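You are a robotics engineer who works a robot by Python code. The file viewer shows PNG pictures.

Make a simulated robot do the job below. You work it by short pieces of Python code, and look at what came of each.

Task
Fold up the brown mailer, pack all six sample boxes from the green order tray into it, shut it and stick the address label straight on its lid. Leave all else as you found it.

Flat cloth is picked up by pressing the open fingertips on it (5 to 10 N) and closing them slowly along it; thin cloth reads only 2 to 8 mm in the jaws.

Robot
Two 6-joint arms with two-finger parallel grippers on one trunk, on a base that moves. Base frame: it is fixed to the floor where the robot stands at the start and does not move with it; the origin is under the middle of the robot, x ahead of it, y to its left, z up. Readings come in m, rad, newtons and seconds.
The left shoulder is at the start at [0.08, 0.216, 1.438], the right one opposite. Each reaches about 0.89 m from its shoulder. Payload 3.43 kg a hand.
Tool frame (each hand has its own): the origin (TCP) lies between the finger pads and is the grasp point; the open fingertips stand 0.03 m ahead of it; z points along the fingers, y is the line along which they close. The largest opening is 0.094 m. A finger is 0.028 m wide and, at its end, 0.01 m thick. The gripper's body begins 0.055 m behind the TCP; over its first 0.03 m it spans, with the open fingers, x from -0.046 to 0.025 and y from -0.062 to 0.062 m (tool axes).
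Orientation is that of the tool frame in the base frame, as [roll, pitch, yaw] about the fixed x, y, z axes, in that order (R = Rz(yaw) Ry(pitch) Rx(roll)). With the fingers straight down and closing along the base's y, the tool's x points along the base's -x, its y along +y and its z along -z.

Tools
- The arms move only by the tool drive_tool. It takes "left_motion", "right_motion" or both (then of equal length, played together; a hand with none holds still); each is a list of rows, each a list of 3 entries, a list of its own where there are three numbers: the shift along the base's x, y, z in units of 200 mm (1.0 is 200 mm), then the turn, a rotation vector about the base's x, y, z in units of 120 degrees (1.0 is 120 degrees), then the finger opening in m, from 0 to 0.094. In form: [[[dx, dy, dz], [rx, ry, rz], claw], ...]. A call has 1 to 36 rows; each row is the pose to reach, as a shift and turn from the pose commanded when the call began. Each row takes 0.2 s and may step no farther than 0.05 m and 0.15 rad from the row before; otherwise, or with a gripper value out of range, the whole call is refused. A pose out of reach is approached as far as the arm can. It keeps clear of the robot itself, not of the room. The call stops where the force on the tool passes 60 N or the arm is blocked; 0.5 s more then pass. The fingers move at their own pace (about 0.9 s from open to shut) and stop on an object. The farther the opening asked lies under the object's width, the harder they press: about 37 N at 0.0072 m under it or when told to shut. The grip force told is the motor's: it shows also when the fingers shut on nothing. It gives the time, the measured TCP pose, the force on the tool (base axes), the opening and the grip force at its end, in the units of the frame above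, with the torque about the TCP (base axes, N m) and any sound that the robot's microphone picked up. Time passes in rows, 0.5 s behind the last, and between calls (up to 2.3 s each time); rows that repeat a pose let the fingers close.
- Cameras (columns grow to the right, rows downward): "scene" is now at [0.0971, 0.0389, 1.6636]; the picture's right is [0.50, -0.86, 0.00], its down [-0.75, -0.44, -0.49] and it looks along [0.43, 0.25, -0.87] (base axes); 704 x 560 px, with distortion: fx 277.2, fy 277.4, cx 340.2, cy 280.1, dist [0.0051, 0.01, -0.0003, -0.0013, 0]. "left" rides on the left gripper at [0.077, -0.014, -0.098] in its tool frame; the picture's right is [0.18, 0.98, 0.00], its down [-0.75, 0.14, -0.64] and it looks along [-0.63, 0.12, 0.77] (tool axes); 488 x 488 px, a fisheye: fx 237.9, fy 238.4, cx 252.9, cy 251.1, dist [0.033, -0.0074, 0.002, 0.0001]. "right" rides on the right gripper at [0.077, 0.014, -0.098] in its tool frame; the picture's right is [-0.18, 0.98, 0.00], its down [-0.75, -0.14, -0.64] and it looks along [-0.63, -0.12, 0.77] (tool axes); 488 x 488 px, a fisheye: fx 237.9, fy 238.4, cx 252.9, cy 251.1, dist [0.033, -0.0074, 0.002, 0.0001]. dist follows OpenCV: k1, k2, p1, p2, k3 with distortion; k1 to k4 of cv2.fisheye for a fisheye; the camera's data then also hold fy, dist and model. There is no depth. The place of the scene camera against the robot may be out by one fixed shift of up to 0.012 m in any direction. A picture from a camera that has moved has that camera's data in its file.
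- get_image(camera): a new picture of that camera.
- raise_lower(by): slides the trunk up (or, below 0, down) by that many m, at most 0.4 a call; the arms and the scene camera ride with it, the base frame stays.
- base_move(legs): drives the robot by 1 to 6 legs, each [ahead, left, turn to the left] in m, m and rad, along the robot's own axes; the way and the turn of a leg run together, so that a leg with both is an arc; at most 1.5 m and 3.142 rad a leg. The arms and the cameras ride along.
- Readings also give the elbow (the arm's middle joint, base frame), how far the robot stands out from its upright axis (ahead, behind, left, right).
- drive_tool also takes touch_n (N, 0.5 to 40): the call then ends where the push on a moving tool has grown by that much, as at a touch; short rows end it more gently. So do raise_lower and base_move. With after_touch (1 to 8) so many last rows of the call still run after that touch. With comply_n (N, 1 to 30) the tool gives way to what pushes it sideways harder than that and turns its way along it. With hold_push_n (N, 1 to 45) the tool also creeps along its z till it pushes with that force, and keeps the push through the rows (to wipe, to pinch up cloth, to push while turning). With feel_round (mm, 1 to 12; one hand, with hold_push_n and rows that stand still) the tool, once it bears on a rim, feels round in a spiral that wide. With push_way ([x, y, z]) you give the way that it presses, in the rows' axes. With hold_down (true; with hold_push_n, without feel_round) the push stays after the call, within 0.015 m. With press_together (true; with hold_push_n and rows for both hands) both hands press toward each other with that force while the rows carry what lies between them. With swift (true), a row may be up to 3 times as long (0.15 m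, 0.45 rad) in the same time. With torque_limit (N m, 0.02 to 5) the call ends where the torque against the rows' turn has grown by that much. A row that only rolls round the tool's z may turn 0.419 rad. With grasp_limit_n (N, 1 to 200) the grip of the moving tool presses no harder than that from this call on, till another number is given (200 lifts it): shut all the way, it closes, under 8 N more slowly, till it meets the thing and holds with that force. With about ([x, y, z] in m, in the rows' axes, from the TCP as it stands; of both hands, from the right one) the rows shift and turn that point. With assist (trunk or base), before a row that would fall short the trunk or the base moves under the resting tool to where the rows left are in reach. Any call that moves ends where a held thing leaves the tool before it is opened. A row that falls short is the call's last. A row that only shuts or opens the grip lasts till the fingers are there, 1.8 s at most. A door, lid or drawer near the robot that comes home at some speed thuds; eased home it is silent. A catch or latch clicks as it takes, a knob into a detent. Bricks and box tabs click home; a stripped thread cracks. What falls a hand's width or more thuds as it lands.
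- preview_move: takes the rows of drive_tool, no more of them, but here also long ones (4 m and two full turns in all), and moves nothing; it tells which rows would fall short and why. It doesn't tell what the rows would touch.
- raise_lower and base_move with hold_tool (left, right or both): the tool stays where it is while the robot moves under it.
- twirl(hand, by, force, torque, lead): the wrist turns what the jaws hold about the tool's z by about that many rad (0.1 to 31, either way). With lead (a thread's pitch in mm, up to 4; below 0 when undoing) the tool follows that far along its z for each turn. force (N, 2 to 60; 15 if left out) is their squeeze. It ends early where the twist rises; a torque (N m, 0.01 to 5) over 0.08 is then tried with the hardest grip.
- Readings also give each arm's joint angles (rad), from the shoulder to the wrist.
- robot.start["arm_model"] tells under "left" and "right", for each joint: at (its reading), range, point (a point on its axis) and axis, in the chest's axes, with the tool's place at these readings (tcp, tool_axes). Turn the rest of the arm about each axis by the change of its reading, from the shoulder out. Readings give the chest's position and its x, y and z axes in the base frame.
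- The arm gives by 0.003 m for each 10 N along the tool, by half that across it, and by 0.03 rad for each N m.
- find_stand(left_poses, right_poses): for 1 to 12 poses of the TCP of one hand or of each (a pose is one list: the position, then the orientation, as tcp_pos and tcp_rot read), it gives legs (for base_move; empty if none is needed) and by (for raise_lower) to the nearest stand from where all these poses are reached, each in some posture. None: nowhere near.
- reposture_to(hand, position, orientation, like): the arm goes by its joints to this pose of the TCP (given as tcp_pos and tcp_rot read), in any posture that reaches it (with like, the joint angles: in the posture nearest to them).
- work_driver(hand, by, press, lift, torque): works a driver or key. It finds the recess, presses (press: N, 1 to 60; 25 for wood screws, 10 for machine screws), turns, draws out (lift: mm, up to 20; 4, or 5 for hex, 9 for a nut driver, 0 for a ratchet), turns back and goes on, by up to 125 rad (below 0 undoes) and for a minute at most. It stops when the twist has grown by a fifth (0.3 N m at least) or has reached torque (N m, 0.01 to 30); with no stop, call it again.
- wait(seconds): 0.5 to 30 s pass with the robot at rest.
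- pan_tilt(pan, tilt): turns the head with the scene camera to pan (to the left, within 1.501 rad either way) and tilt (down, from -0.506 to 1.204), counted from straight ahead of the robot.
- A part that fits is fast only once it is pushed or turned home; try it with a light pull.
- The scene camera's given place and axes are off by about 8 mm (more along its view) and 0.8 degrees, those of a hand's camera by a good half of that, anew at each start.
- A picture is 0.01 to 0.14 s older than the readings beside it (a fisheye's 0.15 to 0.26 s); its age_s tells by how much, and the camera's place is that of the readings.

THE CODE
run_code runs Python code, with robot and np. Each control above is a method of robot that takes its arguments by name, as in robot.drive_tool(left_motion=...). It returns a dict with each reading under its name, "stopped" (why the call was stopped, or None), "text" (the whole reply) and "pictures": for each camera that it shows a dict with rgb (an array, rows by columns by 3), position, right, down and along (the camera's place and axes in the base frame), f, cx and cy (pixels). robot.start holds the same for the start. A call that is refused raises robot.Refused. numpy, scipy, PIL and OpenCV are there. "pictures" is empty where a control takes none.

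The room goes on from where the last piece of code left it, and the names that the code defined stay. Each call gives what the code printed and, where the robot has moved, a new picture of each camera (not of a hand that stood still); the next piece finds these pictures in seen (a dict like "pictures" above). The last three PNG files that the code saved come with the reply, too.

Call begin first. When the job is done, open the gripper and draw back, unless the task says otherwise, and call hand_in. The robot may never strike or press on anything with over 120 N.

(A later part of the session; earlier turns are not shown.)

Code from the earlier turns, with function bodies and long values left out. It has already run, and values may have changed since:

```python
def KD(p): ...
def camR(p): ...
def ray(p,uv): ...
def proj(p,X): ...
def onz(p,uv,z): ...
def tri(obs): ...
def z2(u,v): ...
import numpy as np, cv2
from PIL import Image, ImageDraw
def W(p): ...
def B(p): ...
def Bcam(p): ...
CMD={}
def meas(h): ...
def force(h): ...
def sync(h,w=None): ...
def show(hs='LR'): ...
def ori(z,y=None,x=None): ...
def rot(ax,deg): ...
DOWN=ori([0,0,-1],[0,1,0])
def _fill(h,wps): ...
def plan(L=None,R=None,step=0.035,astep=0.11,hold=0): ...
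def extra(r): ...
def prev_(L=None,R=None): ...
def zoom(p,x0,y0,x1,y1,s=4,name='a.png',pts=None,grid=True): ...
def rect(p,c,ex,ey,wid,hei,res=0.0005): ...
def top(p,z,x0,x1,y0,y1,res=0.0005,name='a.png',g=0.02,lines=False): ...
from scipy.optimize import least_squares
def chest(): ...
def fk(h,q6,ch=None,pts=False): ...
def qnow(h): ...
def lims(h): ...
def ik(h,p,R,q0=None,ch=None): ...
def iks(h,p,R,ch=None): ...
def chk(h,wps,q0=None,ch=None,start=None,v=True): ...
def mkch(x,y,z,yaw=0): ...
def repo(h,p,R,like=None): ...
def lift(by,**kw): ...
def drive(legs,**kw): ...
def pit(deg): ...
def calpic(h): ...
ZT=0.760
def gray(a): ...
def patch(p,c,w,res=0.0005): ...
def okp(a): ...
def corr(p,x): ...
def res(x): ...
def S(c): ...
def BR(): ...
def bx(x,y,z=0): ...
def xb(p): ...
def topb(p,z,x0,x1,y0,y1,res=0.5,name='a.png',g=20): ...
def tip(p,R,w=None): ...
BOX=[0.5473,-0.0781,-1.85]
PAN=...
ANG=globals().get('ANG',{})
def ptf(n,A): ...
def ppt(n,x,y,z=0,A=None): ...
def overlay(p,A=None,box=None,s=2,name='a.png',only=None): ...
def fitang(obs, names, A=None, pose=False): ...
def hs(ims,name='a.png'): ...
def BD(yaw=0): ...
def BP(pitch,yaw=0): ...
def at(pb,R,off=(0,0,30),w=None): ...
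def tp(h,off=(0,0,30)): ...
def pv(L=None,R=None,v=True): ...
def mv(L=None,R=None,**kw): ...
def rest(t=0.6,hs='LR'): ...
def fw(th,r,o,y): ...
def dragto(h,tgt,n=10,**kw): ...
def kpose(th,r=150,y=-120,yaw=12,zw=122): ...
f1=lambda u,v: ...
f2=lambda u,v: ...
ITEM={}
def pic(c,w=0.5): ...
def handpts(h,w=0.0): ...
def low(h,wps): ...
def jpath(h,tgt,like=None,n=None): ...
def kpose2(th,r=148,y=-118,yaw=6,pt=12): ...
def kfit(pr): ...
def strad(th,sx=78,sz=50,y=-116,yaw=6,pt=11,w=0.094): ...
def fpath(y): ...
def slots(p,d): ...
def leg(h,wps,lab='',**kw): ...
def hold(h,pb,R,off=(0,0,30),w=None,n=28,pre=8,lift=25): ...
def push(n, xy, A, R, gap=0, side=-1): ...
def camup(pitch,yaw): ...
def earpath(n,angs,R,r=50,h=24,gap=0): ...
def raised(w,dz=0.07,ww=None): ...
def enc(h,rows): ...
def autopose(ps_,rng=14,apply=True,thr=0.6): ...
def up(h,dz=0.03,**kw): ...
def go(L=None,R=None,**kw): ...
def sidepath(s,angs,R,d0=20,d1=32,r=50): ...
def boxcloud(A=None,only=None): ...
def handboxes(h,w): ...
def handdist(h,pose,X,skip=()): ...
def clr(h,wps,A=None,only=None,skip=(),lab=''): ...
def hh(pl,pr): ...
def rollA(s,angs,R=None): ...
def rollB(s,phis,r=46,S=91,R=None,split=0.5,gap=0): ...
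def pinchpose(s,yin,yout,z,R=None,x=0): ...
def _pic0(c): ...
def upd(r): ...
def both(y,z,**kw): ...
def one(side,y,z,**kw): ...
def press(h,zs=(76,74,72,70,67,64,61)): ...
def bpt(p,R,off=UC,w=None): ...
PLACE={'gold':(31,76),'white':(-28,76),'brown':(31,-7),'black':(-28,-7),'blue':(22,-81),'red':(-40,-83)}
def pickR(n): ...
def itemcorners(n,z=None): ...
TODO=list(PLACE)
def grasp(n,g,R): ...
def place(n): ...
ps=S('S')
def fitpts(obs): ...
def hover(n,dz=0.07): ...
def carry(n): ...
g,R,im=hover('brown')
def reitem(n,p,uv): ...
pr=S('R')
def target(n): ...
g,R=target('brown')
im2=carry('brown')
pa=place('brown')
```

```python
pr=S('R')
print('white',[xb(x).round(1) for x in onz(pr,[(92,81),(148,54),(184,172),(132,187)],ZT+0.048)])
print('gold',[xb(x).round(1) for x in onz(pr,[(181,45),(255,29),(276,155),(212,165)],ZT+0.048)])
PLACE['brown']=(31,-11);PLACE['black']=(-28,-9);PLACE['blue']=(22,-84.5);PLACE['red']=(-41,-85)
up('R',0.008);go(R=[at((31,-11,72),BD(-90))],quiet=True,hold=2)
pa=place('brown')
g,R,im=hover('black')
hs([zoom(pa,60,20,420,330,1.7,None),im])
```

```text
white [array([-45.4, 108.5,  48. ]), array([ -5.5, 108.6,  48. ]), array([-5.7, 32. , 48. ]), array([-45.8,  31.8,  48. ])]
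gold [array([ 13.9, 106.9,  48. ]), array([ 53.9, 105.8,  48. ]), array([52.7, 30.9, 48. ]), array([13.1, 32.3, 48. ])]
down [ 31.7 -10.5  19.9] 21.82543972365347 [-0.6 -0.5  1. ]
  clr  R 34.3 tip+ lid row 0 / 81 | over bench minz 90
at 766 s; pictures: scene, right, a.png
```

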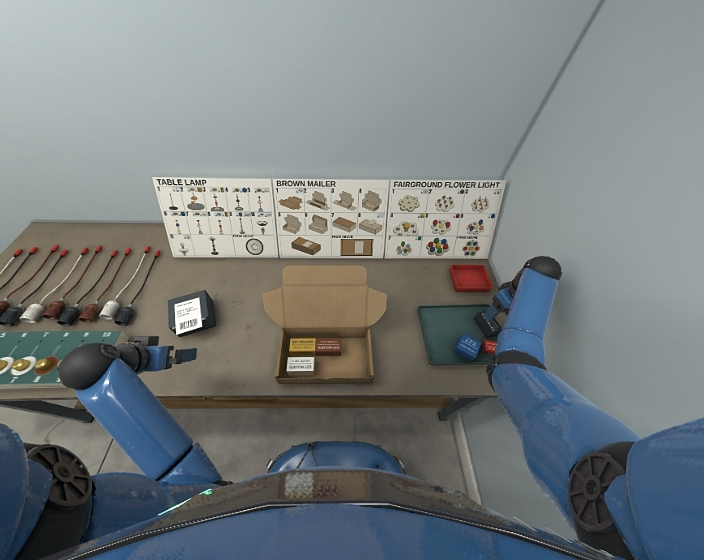

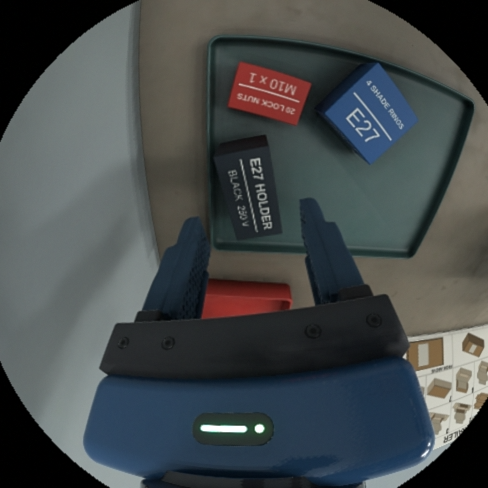

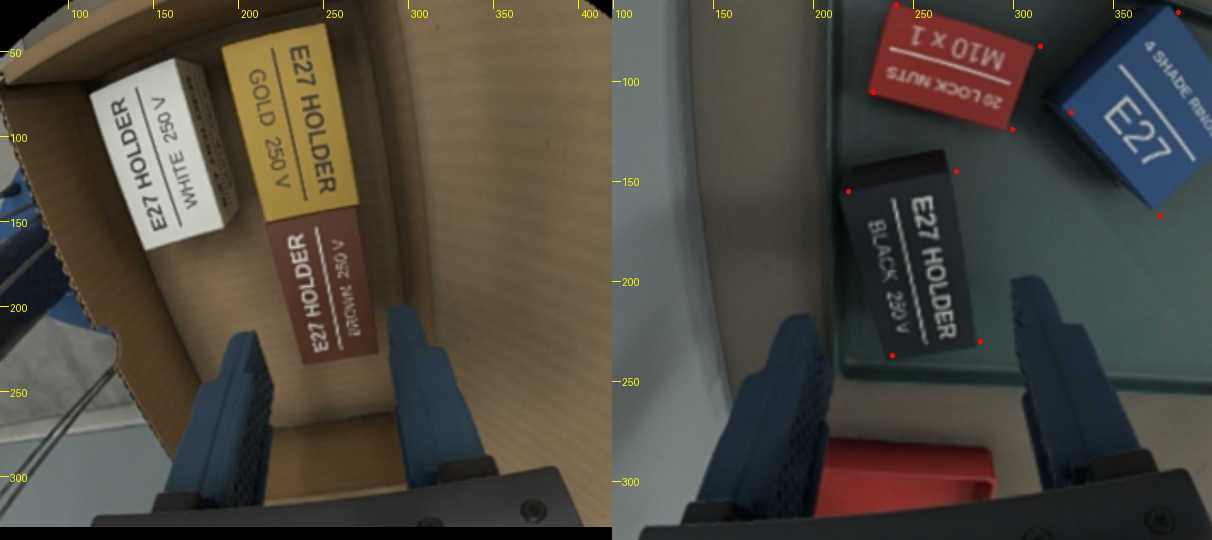

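```python
ps=S('S');pr=S('R')
reitem('black',pr,[(215.5,154.5),(269.5,145),(282,232),(236.5,240)]);ITEM['black'].update(L=.078,W=.041)
hs([topb(ps,48,-90,90,-160,160,res=0.42,name=None),topb(ps,71,-90,90,-160,160,res=0.42,name=None)])
topb(pa,48,-90,90,-60,150,res=0.42,name='b.png')
```

```text
black moved [ 1.2 -1.8  0. ] [ 0.4 -0.9] 0.0405 0.0786
at 766 s; pictures: a.png, b.png
```

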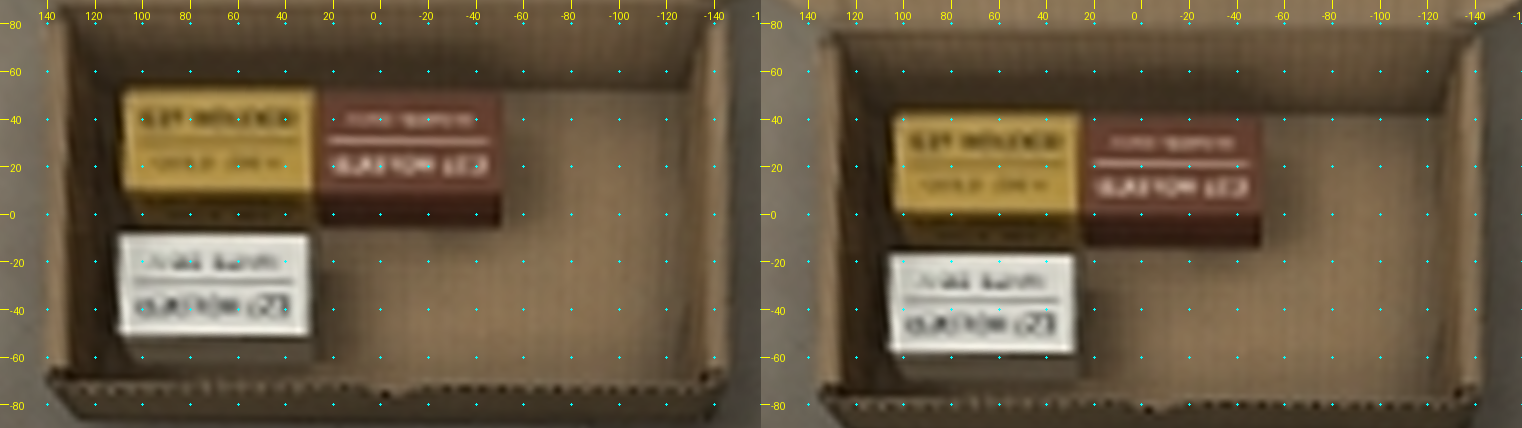

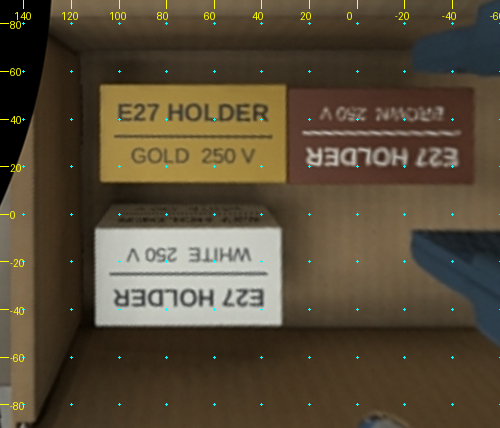

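```python
BOX[1]-=0.0045
PLACE.update(black=(-28,-7),blue=(23,-80),red=(-40,-80))
g,R=target('black');go(R=[(g+[0,0,0.06],R)],quiet=True,hold=1)
grasp('black',g,R);im2=carry('black');pa=place('black')
g,R,im=hover('blue')
hs([im2,zoom(pa,60,20,420,330,1.5,None),im])
```

```text
at [ 0.9 -1.   1.3] [0.8 0.3 0.9]
black width 0.0408 grip 17.2 weight N 0.64
  clr  R 40.7 tip- F row 78 / 79 | over bench minz 79
down [-26.6  -8.6  19.3] 19.626532591679343 [-0.7 -0.3  0.5]
  clr  R 38.2 tip- F row 0 / 53 | over bench minz 82
at 799 s; pictures: scene, right, a.png
```

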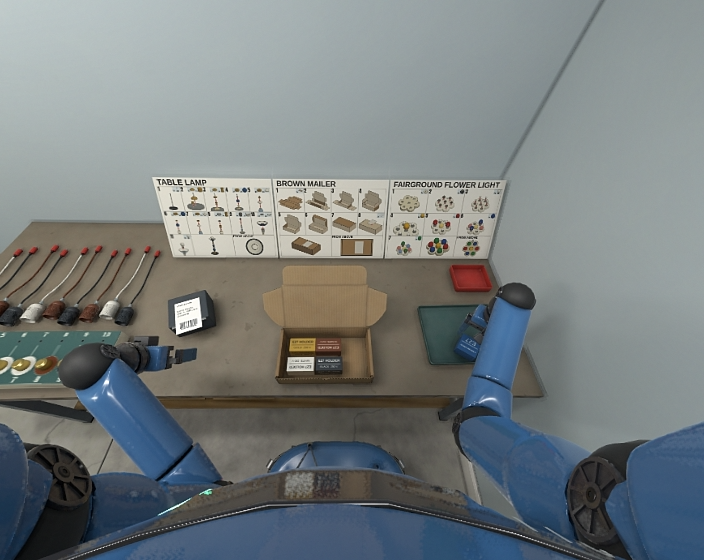

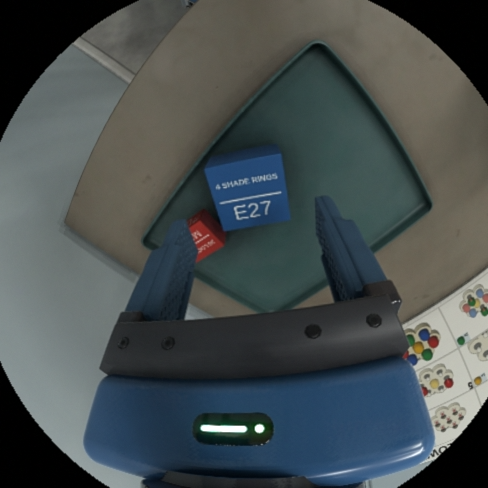

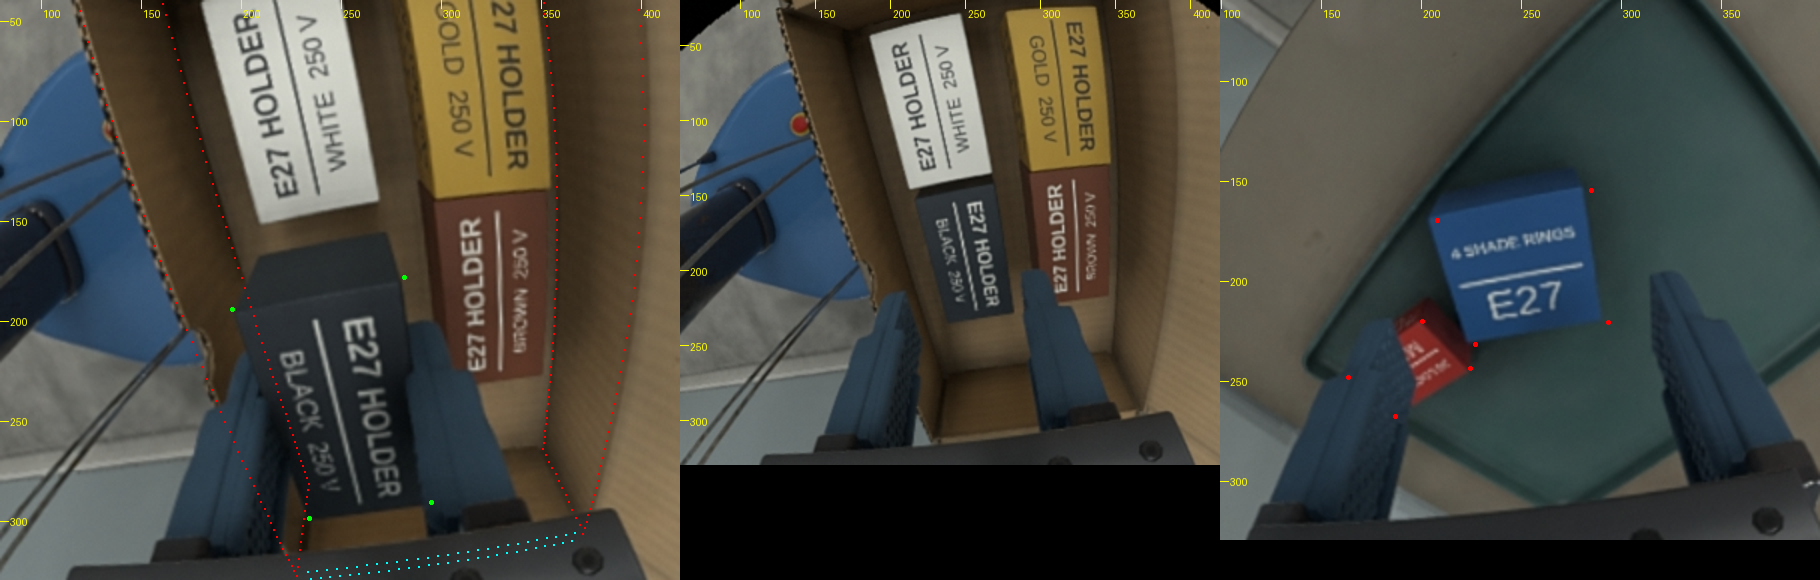

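```python
pr=S('R');reitem('blue',pr,[(204,168.5),(281,153),(291,219.5),(223,231)])
it=ITEM['blue'];R=rot('z',it['yaw']-90)@DOWN;g=np.array([it['c'][0],it['c'][1],0.777+0.03])
go(R=[(g+[0,0,0.05],R,0.072)],quiet=True,hold=3)
grasp('blue',g,R);im2=carry('blue');pa=place('blue')
g,R,im=hover('red')
hs([im2,zoom(pa,60,20,420,330,1.5,None),im])
```

```text
blue moved [-3.  -1.4  0. ] [0.2 0. ] 0.0594 0.059
at [ 1.8  1.5 -2.2] [-0.3  1.1 -1.1]
blue width 0.0583 grip 15.3 weight N 0.41
  clr  R 39.5 tip- Ir row 47 / 48 | over bench minz 76
down [ 22.  -80.4  14.2] 17.000000000000014 [-0.2 -0.4  0.9]
  clr  R 35.1 tip+ lid row 0 / 57 | over bench minz 80
at 828 s; pictures: scene, right, a.png
```

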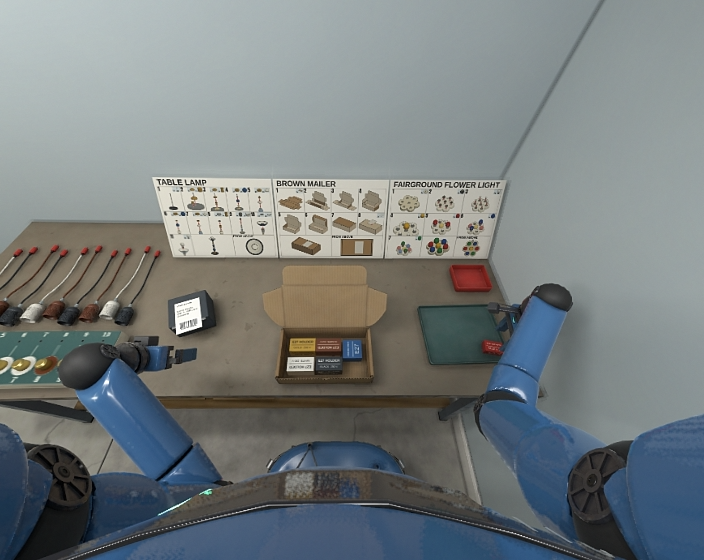

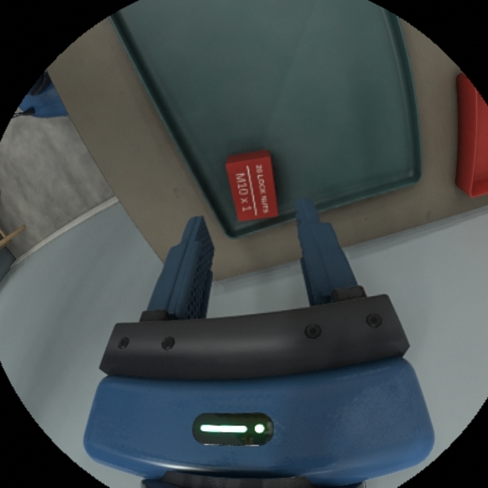

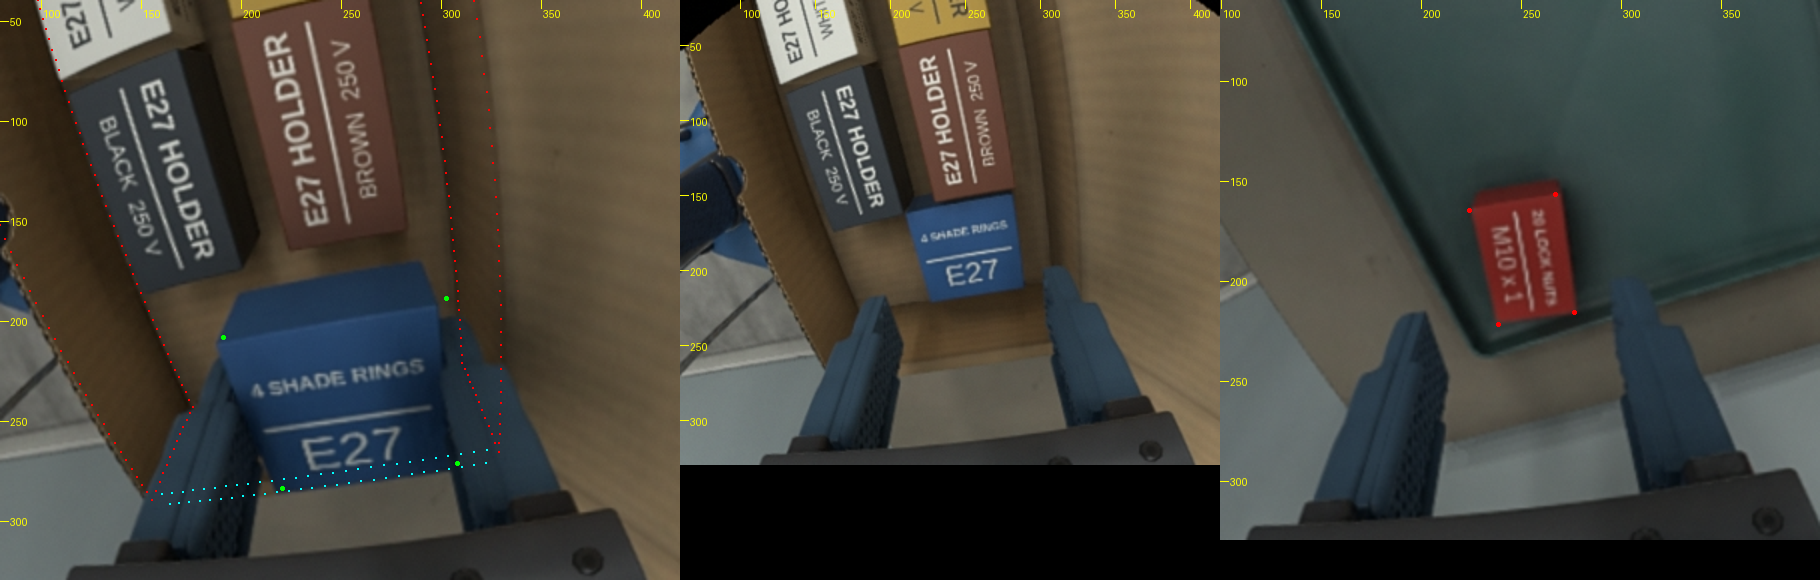

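```python
pr=S('R');reitem('red',pr,[(225.5,163.5),(270,155.5),(278,214.5),(238,221)])
it=ITEM['red'];R=pickR('red');g=np.array([it['c'][0],it['c'][1],0.774+0.03]);PLACE['red']=(-39,-80)
go(R=[(g+[0,0,0.04],R,0.046)],quiet=True,hold=3)
grasp('red',g,R);im2=carry('red');it['W']=0.032;pa=place('red')
mv(R=[at((-30,-40,130),BD(-90),w=0.094)],quiet=True);pr=pic('R');ps=pic('S',0)
hs([topb(pr,48,-90,90,-160,160,res=0.42,name=None),topb(ps,71,-90,90,-160,160,res=0.42,name=None)])
```

```text
red moved [1.3 0.7 0. ] [ 0.2 -1.4] 0.0355 0.054
at [ 0.5  0.2 -1.4] [-0.1 -0.2 -0.6]
red width 0.0353 grip 17.7 weight N 0.64
  clr  R 28.9 tip- F row 53 / 54 | over bench minz 73
down [-38.3 -80.8  11.5] 14.00000000000001 [-0.2 -0.6  1.2]
at 852 s; pictures: scene, right, a.png
```

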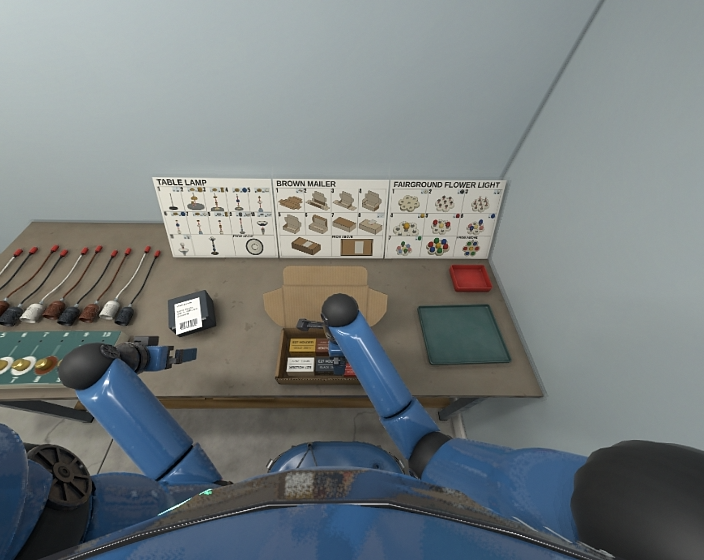

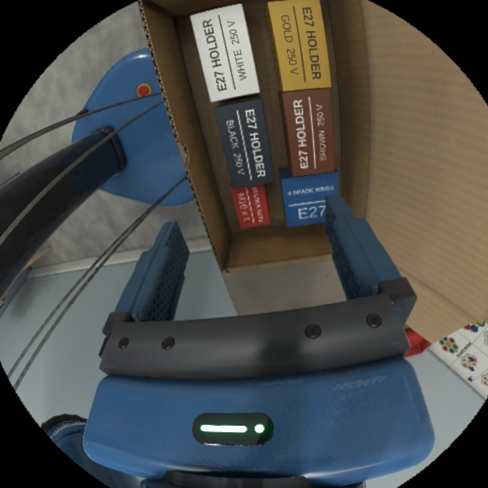

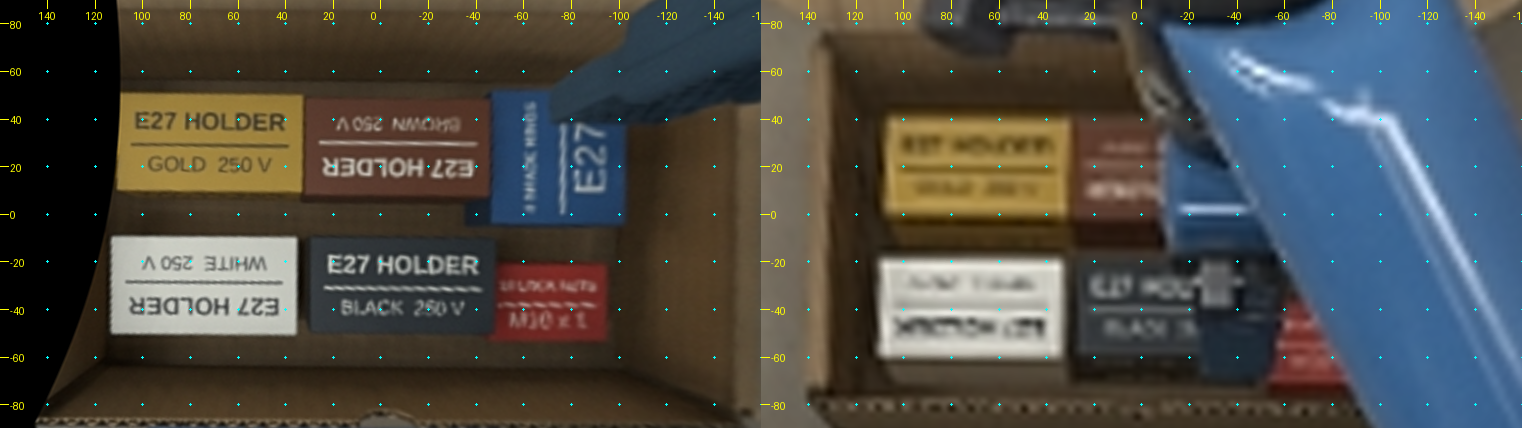

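```python
def tuckpose(phi,al,s=-1,y=100,d=35,w=None,yaw=0,dn=0):
    A=dict(ANG,lid=phi-ANG['K'],T=al);Rp,t=ptf('T',A);P=Rp@np.array([286+d,s*y,dn])+t
    z=Rp@rot('z',-s*yaw)@np.array([0,-s,0]);x=Rp@np.array([1,0,0])
    return at(P,BR()@ori(z,x=x),w=w)
ANG.update(K=88,lid=-35,T=0)
t0=tuckpose(53,0,y=150,w=0.04)
path=[tuckpose(53,0),tuckpose(60,30),tuckpose(68,60),tuckpose(75,90),tuckpose(75,120)]
for ch in (None,mkch(0.14,-0.10,1.34),mkch(0.14,-0.08,1.34)):
    for q in iks('R',t0[0],t0[1],ch):
        print(q.round(2),end=' ');chk('R',path,q0=q,ch=ch,start=t0)
```

```text
[ 0.25  0.61  0.78 -1.62  1.83 -1.11] R maxerr 0.0638 at 16 / 17 qmin [ 0.16  0.16  0.83 -1.65  1.74 -2.98] qmax [ 0.21  0.58  1.6  -1.56  1.78 -1.07] end [ 0.2   0.16  1.6  -1.65  1.75 -2.98] elbow minz 0.988 maxdq 0.17
[ 0.25  0.61  0.78  1.52 -1.83  2.03] R maxerr 0.0000 at 2 / 17 qmin [ 0.16  0.21  0.83  1.54 -1.78 -0.26] qmax [ 0.21  0.58  1.43  1.59 -1.74  2.07] end [ 0.2   0.21  1.36  1.57 -1.78 -0.26] elbow minz 0.994 maxdq 0.19
[ 0.29  0.64  0.73 -1.63  1.86 -1.14] R maxerr 0.0649 at 16 / 17 qmin [ 0.2   0.17  0.79 -1.64  1.77 -2.98] qmax [ 0.25  0.61  1.59 -1.55  1.82 -1.08] end [ 0.25  0.17  1.59 -1.64  1.79 -2.98] elbow minz 0.989 maxdq 0.16
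[ 0.29  0.64  0.73  1.51 -1.86  2.01] R maxerr 0.0000 at 2 / 17 qmin [ 0.2   0.22  0.79  1.53 -1.83 -0.26] qmax [ 0.25  0.61  1.41  1.59 -1.77  2.06] end [ 0.25  0.23  1.34  1.57 -1.83 -0.26] elbow minz 0.995 maxdq 0.19
at 852 s; pictures: none, as the robot has not moved
```

```python
def dustpath(s,betas,phi=75,d=44,sx=229,gap=0):
    out=[];k='Dl' if s>0 else 'Dr'
    for b in betas:
        R=camup(22,-s*(84-30*np.clip(b/120,0,1)))
        out.append(push(k,(sx,s*(127.5+d)),{k:b,'lid':phi-ANG['K']},R,gap))
    return out
ch=mkch(0.14,-0.09,1.34)
for h,s in(('L',1),('R',-1)):
    d0=dustpath(s,[0],gap=10)[0]
    for q in iks(h,d0[0],d0[1],ch):
        if q[4]<0: print('dust',q.round(2),end=' ');chk(h,dustpath(s,range(0,141,20)),q0=q,ch=ch,start=d0)
tl=tuckpose(75,80,s=1,y=100,yaw=0);print([q.round(2) for q in iks('L',tl[0],tl[1],ch)])
tl=tuckpose(75,80,s=1,y=100,yaw=15);print(BR().T@tl[1][:,2],[q.round(2) for q in iks('L',tl[0],tl[1],ch)])
pl_=at((-42,136,50),BP(72));print([q.round(2) for q in iks('L',pl_[0],pl_[1],ch)])
mv(R=[at((-30,-240,150),BP(70,-30),w=0.04)],quiet=True)
mv(R=[([0.60,-0.36,0.97],BP(55,20))],quiet=True)
drive([[0,0.012,0]]);lift(-0.06)
t0=tuckpose(53,0,y=165,w=0.05)
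wr=jpath('R',t0,like=[0.25,0.61,0.78,1.52,-1.83,2.03]);clr('R',wr);pv(R=wr+path)
```

```text
dust [ 0.42  0.35  1.29  1.19 -1.88  1.51] L maxerr 0.0000 at 0 / 8 qmin [ 0.28 -0.19  1.34  1.11 -1.9   1.53] qmax [ 0.48  0.32  1.99  1.22 -1.34  1.91] end [ 0.28 -0.18  1.97  1.11 -1.34  1.91] elbow minz 0.976 maxdq 0.15
dust [ 0.33  0.31  1.34  1.19 -1.81  1.56] R maxerr 0.0000 at 6 / 8 qmin [ 0.13 -0.21  1.39  1.06 -1.83  1.58] qmax [ 0.37  0.28  2.    1.21 -1.22  1.98] end [ 0.13 -0.2   1.98  1.06 -1.22  1.98] elbow minz 0.976 maxdq 0.16
[array([ 0.33,  0.24,  1.4 , -1.55,  1.89, -2.63]), array([ 0.33,  0.24,  1.4 ,  1.59, -1.89,  0.51])]
[ 0.2346 -0.9659 -0.1094] [array([ 0.35,  0.09,  1.68, -1.66,  1.7 , -2.53]), array([ 0.35,  0.09,  1.68,  1.48, -1.7 ,  0.61])]
[array([-0.25, -0.34,  2.17, -0.08, -1.53,  0.25])]
[] chest [ 0.1393 -0.0923  1.4005] head -0.004300000000000026 [0.497, 0.345, 0.471, 0.357]
t 858.1 stopped: None 
  L p [0.497  0.32   0.9702] z [ 0.42 -0.   -0.91] y [0. 1. 0.] F [ 0.9 -0.4 -0.4] T [-0.02 -0.02 -0.01] w 0.0937 g 0.2 err [0. 0. 0.] q [ 0.8  -0.16  2.23  0.32 -1.74 -0.7 ]
  R p [ 0.5993 -0.3509  0.9701] z [ 0.54  0.2  -0.82] y [-0.35  0.94  0.01] F [-0.2 -0.  -0.3] T [-0.01 -0.01  0.04] w 0.0399 g 0.0 err [0. 0. 0.] q [ 0.3  -0.16  2.17  0.36 -1.51 -0.58]
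[] chest [ 0.1395 -0.0886  1.3439]
t 859.4 stopped: None 
  L p [0.4976 0.3224 0.9108] z [ 0.43 -0.   -0.9 ] y [ 0.  1. -0.] F [-0.   0.4 -0.2] T [-0.01  0.   -0.02] w 0.0937 g 0.1 err [0. 0. 0.] q [ 0.8  -0.17  2.22  0.32 -1.74 -0.7 ]
  R p [ 0.6006 -0.3477  0.9108] z [ 0.54  0.2  -0.82] y [-0.35  0.94  0.  ] F [ 0.4  0.  -0.8] T [0.   0.01 0.03] w 0.0399 g 0.0 err [0. 0. 0.] q [ 0.3  -0.16  2.16  0.36 -1.5  -0.59]
  jpath R [ 0.3  -0.16  2.16  0.36 -1.5  -0.59] -> [ 0.3   0.66  0.68  1.5  -1.87  1.98] hand box [ 0.447 -0.503  0.819] [ 0.835 -0.224  1.127]
  clr  R -5.0 tip- Dr row 39 / 55 | over bench minz 59
  preview: every row is in reach
at 859 s; pictures: scene, right, left
```

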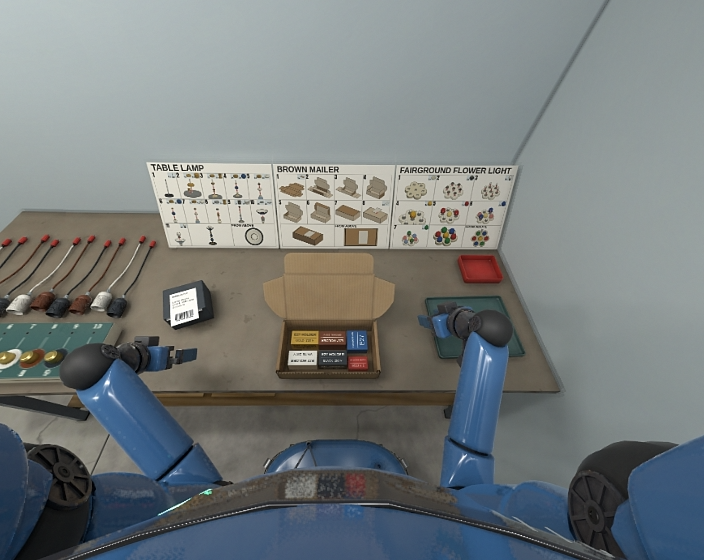

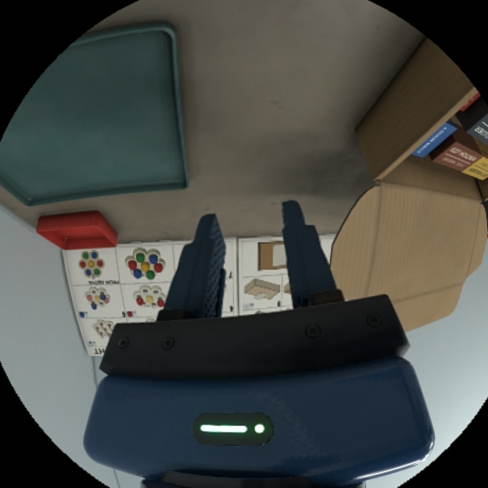

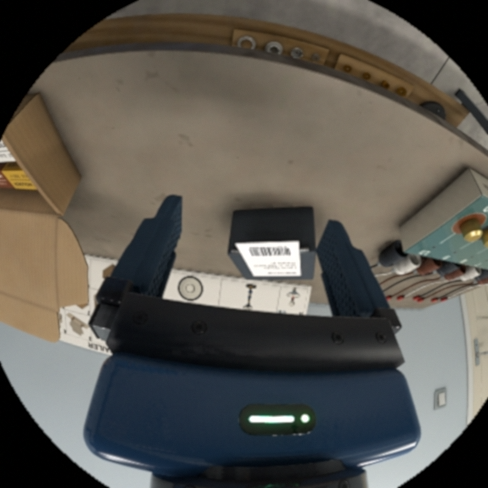

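```python
import glob
for k,v in PAN.items():
    if k in('base','F','K','lid','T','Dl','Sl','Bl'): print(k,v)
print(ANG,BOX)
import inspect
pS=pic('S');pR=pic('R',0);pL=pic('L',0)
hs([overlay(pS,box=(150,60,560,460),s=2,name=None),overlay(pR,s=1.6,name=None)],'a.png')
Image.fromarray(pS['rgb']).resize((1408,1120)).save('b.png')
show()
```

```text
base (None, None, None, [(-74, -139), (-74, 139), (74, 139), (74, -139)])
F ('base', (-74, 0), (0, 1, 0), [(-74, -135), (-142, -135), (-142, 135), (-74, 135)])
K ('base', (74, 0), (0, -1, 0), [(74, -135), (141, -135), (141, 135), (74, 135)])
lid ('K', (141, 0), (0, -1, 0), [(141, -127.5), (286, -127.5), (286, 127.5), (141, 127.5)])
T ('lid', (286, 0), (0, -1, 0), [(286, -123), (328, -123), (342, -117), (348, -103), (348, 103), (342, 117), (328, 123), (286, 123)])
Sl ('base', (0, 139), (1, 0, 0), [(-75, 139), (-75, 206), (75, 206), (75, 139)])
Bl ('Sl', (0, 206), (1, 0, 0), [(-71, 206), (-71, 213.5), (71, 213.5), (71, 206)])
Dl ('lid', (0, 127.5), (1, 0, 0), [(143, 127.5), (146, 142), (158, 158), (180, 175), (204, 187), (258, 187), (278, 127.5)])
{'F': 87, 'K': 88, 'lid': -35, 'Dr': np.float64(8.22324803670339), 'Dl': np.float64(-1.0266232489362035), 'Ker': 90, 'Kel': 90, 'Fel': 90, 'Fer': 90, 'Sr': 89, 'Br': 90, 'Ir': 89, 'Sl': 89, 'Bl': 90, 'Il': 89, 'T': 0} [np.float64(0.5595867145139158), np.float64(-0.0678801336263404), np.float64(0.4208928187822714)]
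t 859.9 stopped: None 
  L p [0.4976 0.3224 0.9105] z [ 0.42 -0.   -0.91] y [ 0.  1. -0.] F [ 0.1 -0.3 -0.2] T [ 0.01 -0.03 -0.01] w 0.0937 g 0.1 err [ 0.   0.  -0.3] q [ 0.8  -0.17  2.22  0.32 -1.74 -0.7 ]
  R p [ 0.6006 -0.3474  0.9105] z [ 0.54  0.2  -0.82] y [-0.35  0.94  0.  ] F [-1.1 -0.2  0.4] T [ 0.    0.   -0.01] w 0.0399 g 0.1 err [-0.1  0.4 -0.3] q [ 0.3  -0.16  2.16  0.36 -1.5  -0.59]
at 860 s; pictures: scene, a.png, b.png
```

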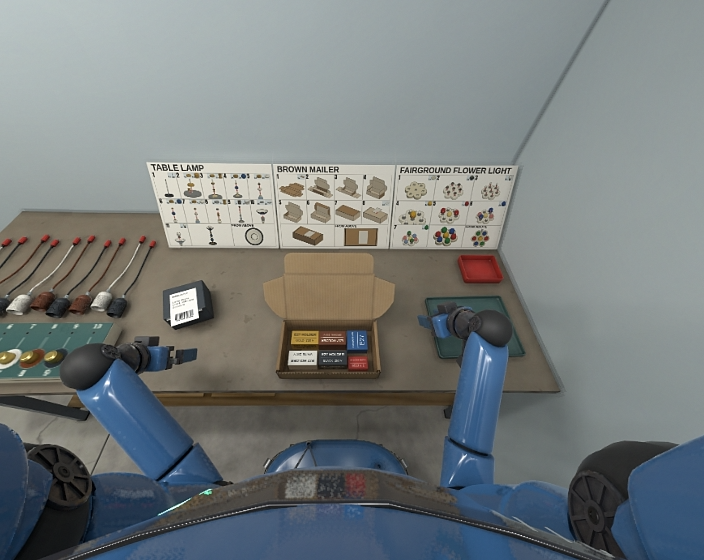

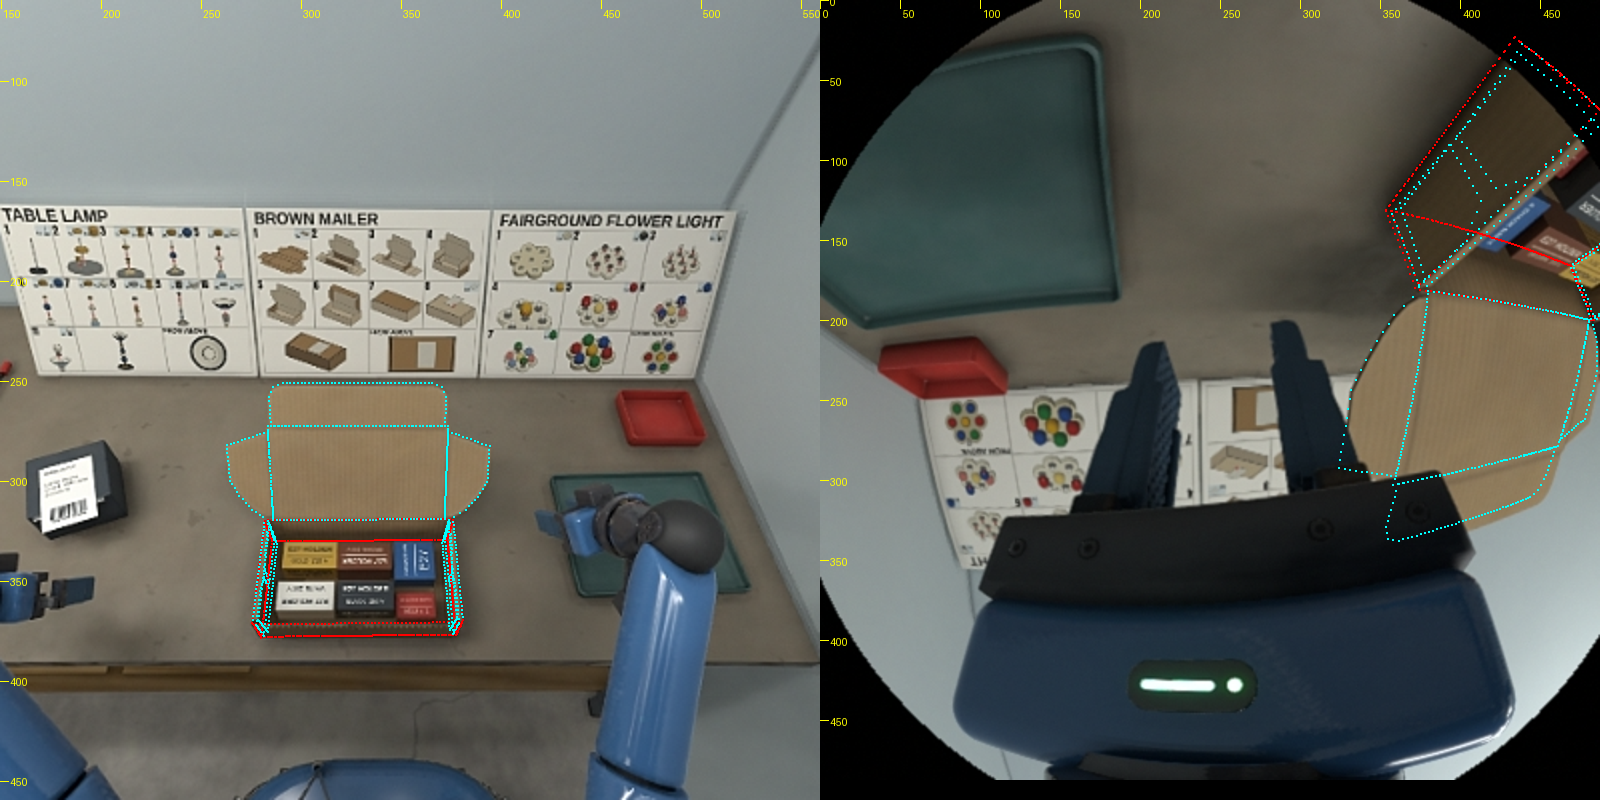

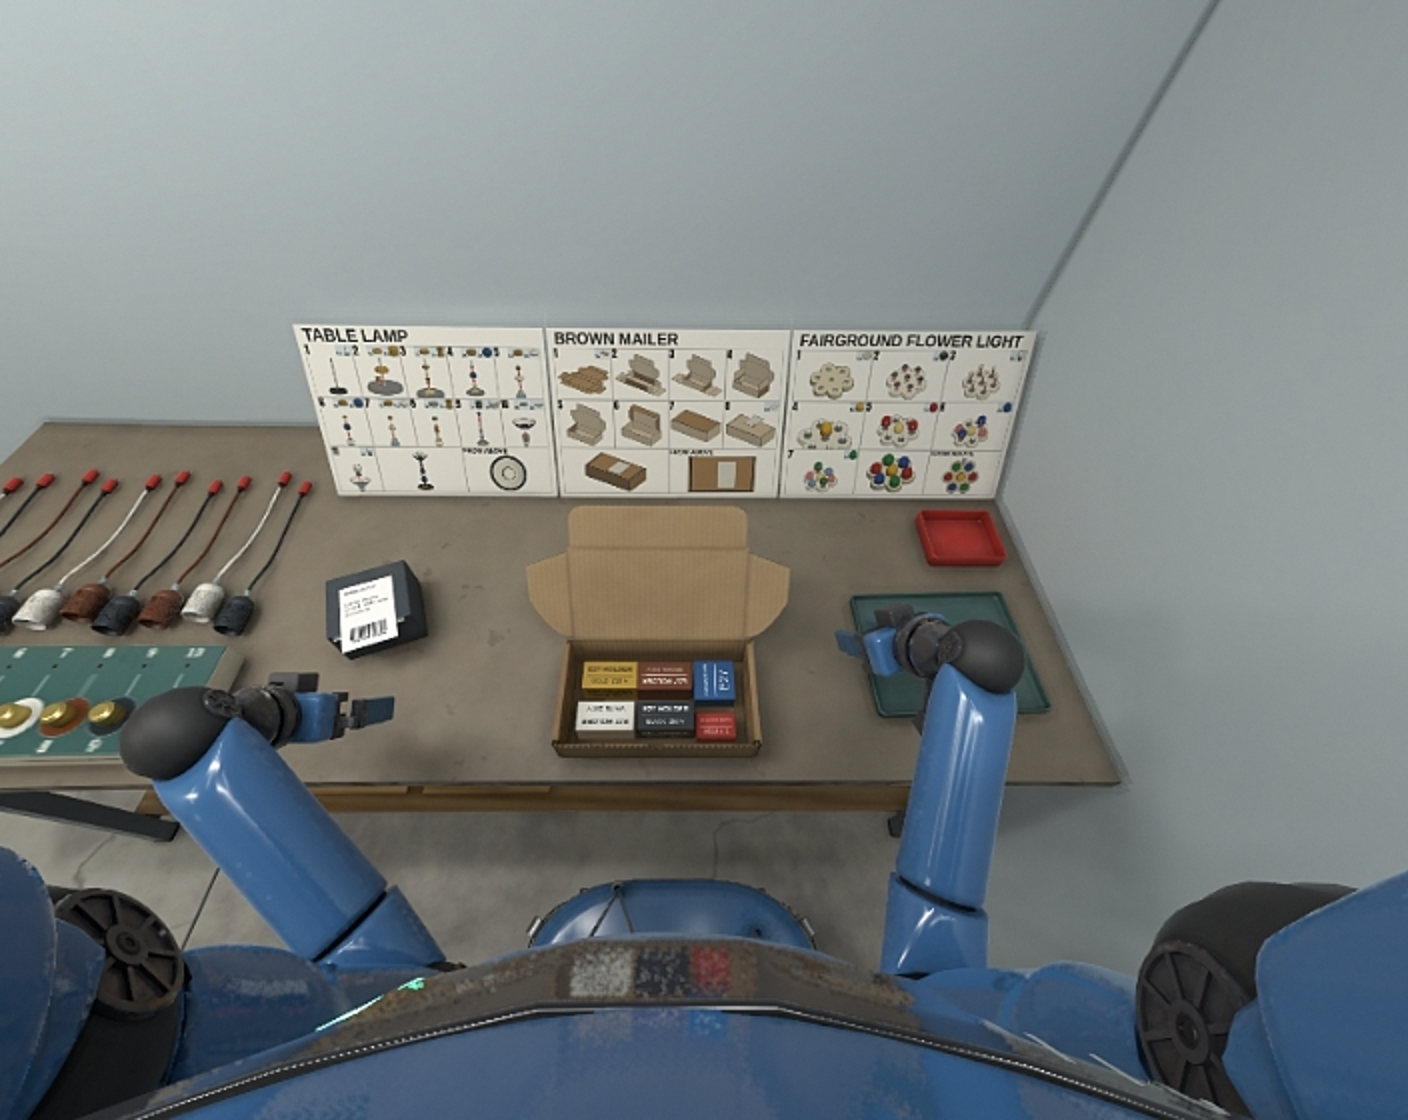

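```python
t0=tuckpose(53,0,y=235,w=0.05);print(t0[0],t0[1].round(2))
wr=jpath('R',t0,like=[0.25,0.61,0.78,1.52,-1.83,2.03]);clr('R',wr);q,e=chk('R',wr)
t1=tuckpose(53,0,y=165,w=0.05)
clr('R',wr+[t1]);chk('R',wr+[t1,tuckpose(53,0,w=0.05)])
lw=at((-42,136,50),BP(72),w=0.04);lw0=raised(lw,0.06,0.04)
clr('L',[raised(lw,0.09,0.04),lw0]);chk('L',[raised(lw,0.09,0.04),lw0,lw]);clr('L',[raised(lw,0.09,0.04),lw0,lw])
```

```text
[ 0.7462 -0.3315  0.9717] [[ 0.6   0.8  -0.01]
 [ 0.    0.01  1.  ]
 [ 0.8  -0.6   0.  ]]
Traceback (most recent call last):
  File "code107", line 2, in <module>
    wr=jpath('R',t0,like=[0.25,0.61,0.78,1.52,-1.83,2.03]);clr('R',wr);q,e=chk('R',wr)
AssertionError: no ik
at 860 s; pictures: none, as the robot has not moved
```

```python
for y,d,dn in((165,35,0),(165,90,0),(180,80,0),(165,80,40),(190,60,0)):
    t0=tuckpose(53,0,y=y,d=d,dn=dn,w=0.05)
    try:
        wr=jpath('R',t0,like=[0.25,0.61,0.78,1.52,-1.83,2.03]);t1=tuckpose(53,0,y=165,w=0.05);clr('R',wr+[t1],lab=str((y,d,dn)));chk('R',wr+[t1,tuckpose(53,0,w=0.05)])
    except AssertionError: print(y,d,dn,'no ik')
print(lims('R'))
lw=at((-42,136,50),BP(72),w=0.04);lw0=raised(lw,0.06,0.04)
clr('L',[raised(lw,0.09,0.04),lw0]);chk('L',[raised(lw,0.09,0.04),lw0,lw]);clr('L',[raised(lw,0.09,0.04),lw0,lw])
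```

```text
jpath R [ 0.3  -0.16  2.16  0.36 -1.5  -0.59] -> [ 0.3   0.66  0.68  1.5  -1.87  1.98] hand box [ 0.447 -0.503  0.819] [ 0.835 -0.224  1.127]
  clr (165, 35, 0) R -5.0 tip- Dr row 39 / 56 | over bench minz 59
R maxerr 0.0000 at 23 / 25 qmin [ 0.18 -0.12  0.68  0.41 -1.87 -0.47] qmax [ 0.3   0.66  2.09  1.54 -1.52  2.05] end [ 0.18  0.58  0.83  1.54 -1.76  2.05] elbow minz 0.98 maxdq 0.12
  jpath R [ 0.3  -0.16  2.16  0.36 -1.5  -0.59] -> [ 0.28  0.76  0.63  1.52 -1.86  2.03] hand box [ 0.448 -0.503  0.83 ] [ 0.868 -0.225  1.128]
  clr (165, 90, 0) R -0.7 tip- Dr row 39 / 61 | over bench minz 70
R maxerr 0.0000 at 24 / 26 qmin [ 0.18 -0.12  0.63  0.41 -1.87 -0.47] qmax [ 0.3   0.76  2.09  1.54 -1.52  2.05] end [ 0.18  0.58  0.83  1.54 -1.76  2.05] elbow minz 0.98 maxdq 0.12
  jpath R [ 0.3  -0.16  2.16  0.36 -1.5  -0.59] -> [ 0.31  0.77  0.59  1.5  -1.88  1.99] hand box [ 0.448 -0.517  0.825] [ 0.862 -0.237  1.127]
  clr (180, 80, 0) R -0.1 tip- Dr row 39 / 60 | over bench minz 65
R maxerr 0.0000 at 24 / 26 qmin [ 0.18 -0.11  0.59  0.41 -1.88 -0.47] qmax [ 0.31  0.77  2.09  1.54 -1.52  2.05] end [ 0.18  0.58  0.83  1.54 -1.76  2.05] elbow minz 0.98 maxdq 0.12
  jpath R [ 0.3  -0.16  2.16  0.36 -1.5  -0.59] -> [ 0.3   0.58  1.02  1.58 -1.88  2.24] hand box [ 0.444 -0.502  0.847] [ 0.83  -0.221  1.13 ]
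  clr (165, 80, 40) R -4.8 tip+ Dr row 25 / 67 | over bench minz 87
R maxerr 0.0000 at 26 / 28 qmin [ 0.18 -0.13  0.68  0.41 -1.88 -0.47] qmax [ 0.3   0.66  2.11  1.58 -1.52  2.24] end [ 0.18  0.58  0.83  1.54 -1.76  2.05] elbow minz 0.98 maxdq 0.19
  jpath R [ 0.3  -0.16  2.16  0.36 -1.5  -0.59] -> [ 0.33  0.76  0.57  1.48 -1.9   1.95] hand box [ 0.448 -0.527  0.819] [ 0.85  -0.245  1.127]
  clr (190, 60, 0) R -1.7 tip- Dr row 41 / 59 | over bench minz 59
R maxerr 0.0000 at 23 / 25 qmin [ 0.18 -0.12  0.57  0.41 -1.9  -0.47] qmax [ 0.33  0.76  2.09  1.54 -1.52  2.05] end [ 0.18  0.58  0.83  1.54 -1.76  2.05] elbow minz 0.98 maxdq 0.12
[[-1.8675  1.8675]
 [-1.1519  2.1642]
 [ 0.0349  2.5656]
 [-2.8623  2.8623]
 [-2.0071  2.0071]
 [-3.002   3.002 ]]
  clr  L 40.9 tip+ Bl row 28 / 29 | over bench minz 106
L maxerr 0.0000 at 9 / 10 qmin [-0.26 -0.33  2.16 -0.08 -1.83 -0.6 ] qmax [ 0.68 -0.23  2.41  0.27 -1.52  0.26] end [-0.26 -0.33  2.16 -0.08 -1.52  0.26] elbow minz 0.983 maxdq 0.17
  clr  L 14.0 f- F row 34 / 35 | over bench minz 46
at 860 s; pictures: none, as the robot has not moved
```

```python
def qpath(h,qs,w=None,dq=0.2):
    q0,e=ik(h,CMD[h][0],CMD[h][1]);out=[]
    for q1 in qs:
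        q1=np.array(q1,float);n=max(1,int(np.abs(q1-q0).max()/dq)+1)
        out+=[(*fk(h,q0+(q1-q0)*t),w) for t in np.linspace(0,1,n+1)[1:]];q0=q1
    return out
t1=tuckpose(53,0,y=165,w=0.05)
for qv in ([0.15,0.3,1.45,0.95,-1.7,0.7],[0.15,0.35,1.5,0.95,-1.7,0.7],[0.3,0.35,1.5,1.0,-1.75,0.7],[0.4,0.3,1.5,1.0,-1.75,0.7]):
    wr=qpath('R',[qv,[0.3,0.66,0.68,1.5,-1.87,1.98]],0.05)+[t1]
    clr('R',wr,lab=str(qv));X=low('R',wr);print(X.min(0).round(3),X.max(0).round(3),fk('R',qv)[0].round(3))
```

```text
clr [0.15, 0.3, 1.45, 0.95, -1.7, 0.7] R -7.0 f- Dr row 22 / 63 | over bench minz 80
[ 0.446 -0.502  0.84 ] [ 0.835 -0.163  1.129] [ 0.696 -0.208  0.908]
  clr [0.15, 0.35, 1.5, 0.95, -1.7, 0.7] R -6.9 f- Dr row 29 / 64 | over bench minz 98
[ 0.446 -0.502  0.858] [ 0.835 -0.166  1.131] [ 0.72  -0.212  0.947]
  clr [0.3, 0.35, 1.5, 1.0, -1.75, 0.7] R -4.8 tip- Dr row 35 / 64 | over bench minz 98
[ 0.445 -0.507  0.858] [ 0.835 -0.228  1.131] [ 0.718 -0.28   0.953]
  clr [0.4, 0.3, 1.5, 1.0, -1.75, 0.7] R -0.5 tip- Dr row 48 / 64 | over bench minz 89
[ 0.444 -0.537  0.849] [ 0.835 -0.231  1.13 ] [ 0.7   -0.322  0.93 ]
at 860 s; pictures: none, as the robot has not moved
```

```python
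for qs in ([[0.45,0.35,1.5,1.0,-1.75,0.7],[0.42,0.62,0.95,1.5,-1.87,1.98]],[[0.45,0.35,1.5,1.0,-1.75,0.7],[0.45,0.66,0.72,1.5,-1.9,1.95]],[[0.48,0.35,1.5,1.0,-1.75,0.7],[0.42,0.7,0.75,1.5,-1.9,2.0]]):
    wr=qpath('R',qs+[[0.3,0.66,0.68,1.5,-1.87,1.98]],0.05)+[t1]
    clr('R',wr,lab=str(qs));X=low('R',wr);print(X.min(0).round(3),X.max(0).round(3))
clr('R',[t1][:1]) 
X,N=boxcloud();print(handdist('R',t1,X))
```

```text
clr [[0.45, 0.35, 1.5, 1.0, -1.75, 0.7], [0.42, 0.62, 0.95, 1.5, -1.87, 1.98]] R 41.6 tip+ Dr row 15 / 67 | over bench minz 98
[ 0.445 -0.573  0.858] [ 0.835 -0.231  1.131]
  clr [[0.45, 0.35, 1.5, 1.0, -1.75, 0.7], [0.45, 0.66, 0.72, 1.5, -1.9, 1.95]] R 41.6 tip+ Dr row 15 / 71 | over bench minz 98
[ 0.445 -0.585  0.858] [ 0.835 -0.231  1.131]
  clr [[0.48, 0.35, 1.5, 1.0, -1.75, 0.7], [0.42, 0.7, 0.75, 1.5, -1.9, 2.0]] R 44.9 tip- Dr row 65 / 66 | over bench minz 98
[ 0.445 -0.585  0.858] [ 0.836 -0.231  1.131]
  clr  R 8.5 tip+ Dr row 28 / 52 | over bench minz 118
(np.float64(44.85904320600532), 'tip-', np.int64(7685))
at 860 s; pictures: none, as the robot has not moved
```

```python
qs=[[0.45,0.35,1.5,1.0,-1.75,0.7],[0.42,0.62,0.95,1.5,-1.87,1.98],[0.3,0.66,0.68,1.5,-1.87,1.98]]
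for q in qs: print(fk('R',q,None,True)[2].round(3).tolist())
wr=qpath('R',qs,0.05)+[t1]
assert min(fk('R',q,None,True)[2][:,1].min() for q in qs)>-0.62
go(R=wr,hold=2)
go(L=[raised(lw,0.09,0.04),lw0],hold=2)
pS=pic('S');pR=pic('R',0);pL=pic('L',0)
hs([overlay(pL,s=1.8,name=None),overlay(pR,s=1.8,name=None)],'a.png')
```

```text
[[0.22, -0.304, 1.446], [0.22, -0.304, 1.344], [0.363, -0.373, 1.016], [0.46, -0.42, 1.009], [0.647, -0.51, 1.068], [0.671, -0.457, 1.029]]
[[0.22, -0.304, 1.446], [0.22, -0.304, 1.344], [0.439, -0.402, 1.071], [0.532, -0.443, 1.033], [0.73, -0.531, 1.033], [0.738, -0.462, 1.028]]
[[0.22, -0.304, 1.446], [0.22, -0.304, 1.344], [0.46, -0.378, 1.08], [0.546, -0.405, 1.021], [0.747, -0.467, 0.972], [0.747, -0.397, 0.972]]
t 868.9 stopped: None 
  R p [ 0.7458 -0.2615  0.9716] z [-0.01  1.   -0.  ] y [ 0.8   0.01 -0.6 ] F [0. 0. 0.] T [-0.02  0.01 -0.02] w 0.05 g 0.2 err [ 0.1  0.1 -0.1] q [ 0.3   0.65  0.7   1.5  -1.87  1.99]
t 871.4 stopped: None 
  L p [0.508  0.0676 0.8975] z [ 0.31 -0.   -0.95] y [-0.  1. -0.] F [-0.8  0.6  0.4] T [ 0.03 -0.01  0.01] w 0.0401 g 0.0 err [ 0.6 -0.2 -1. ] q [-0.26 -0.29  2.32 -0.08 -1.73  0.24]
at 872 s; pictures: scene, right, left, a.png
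```

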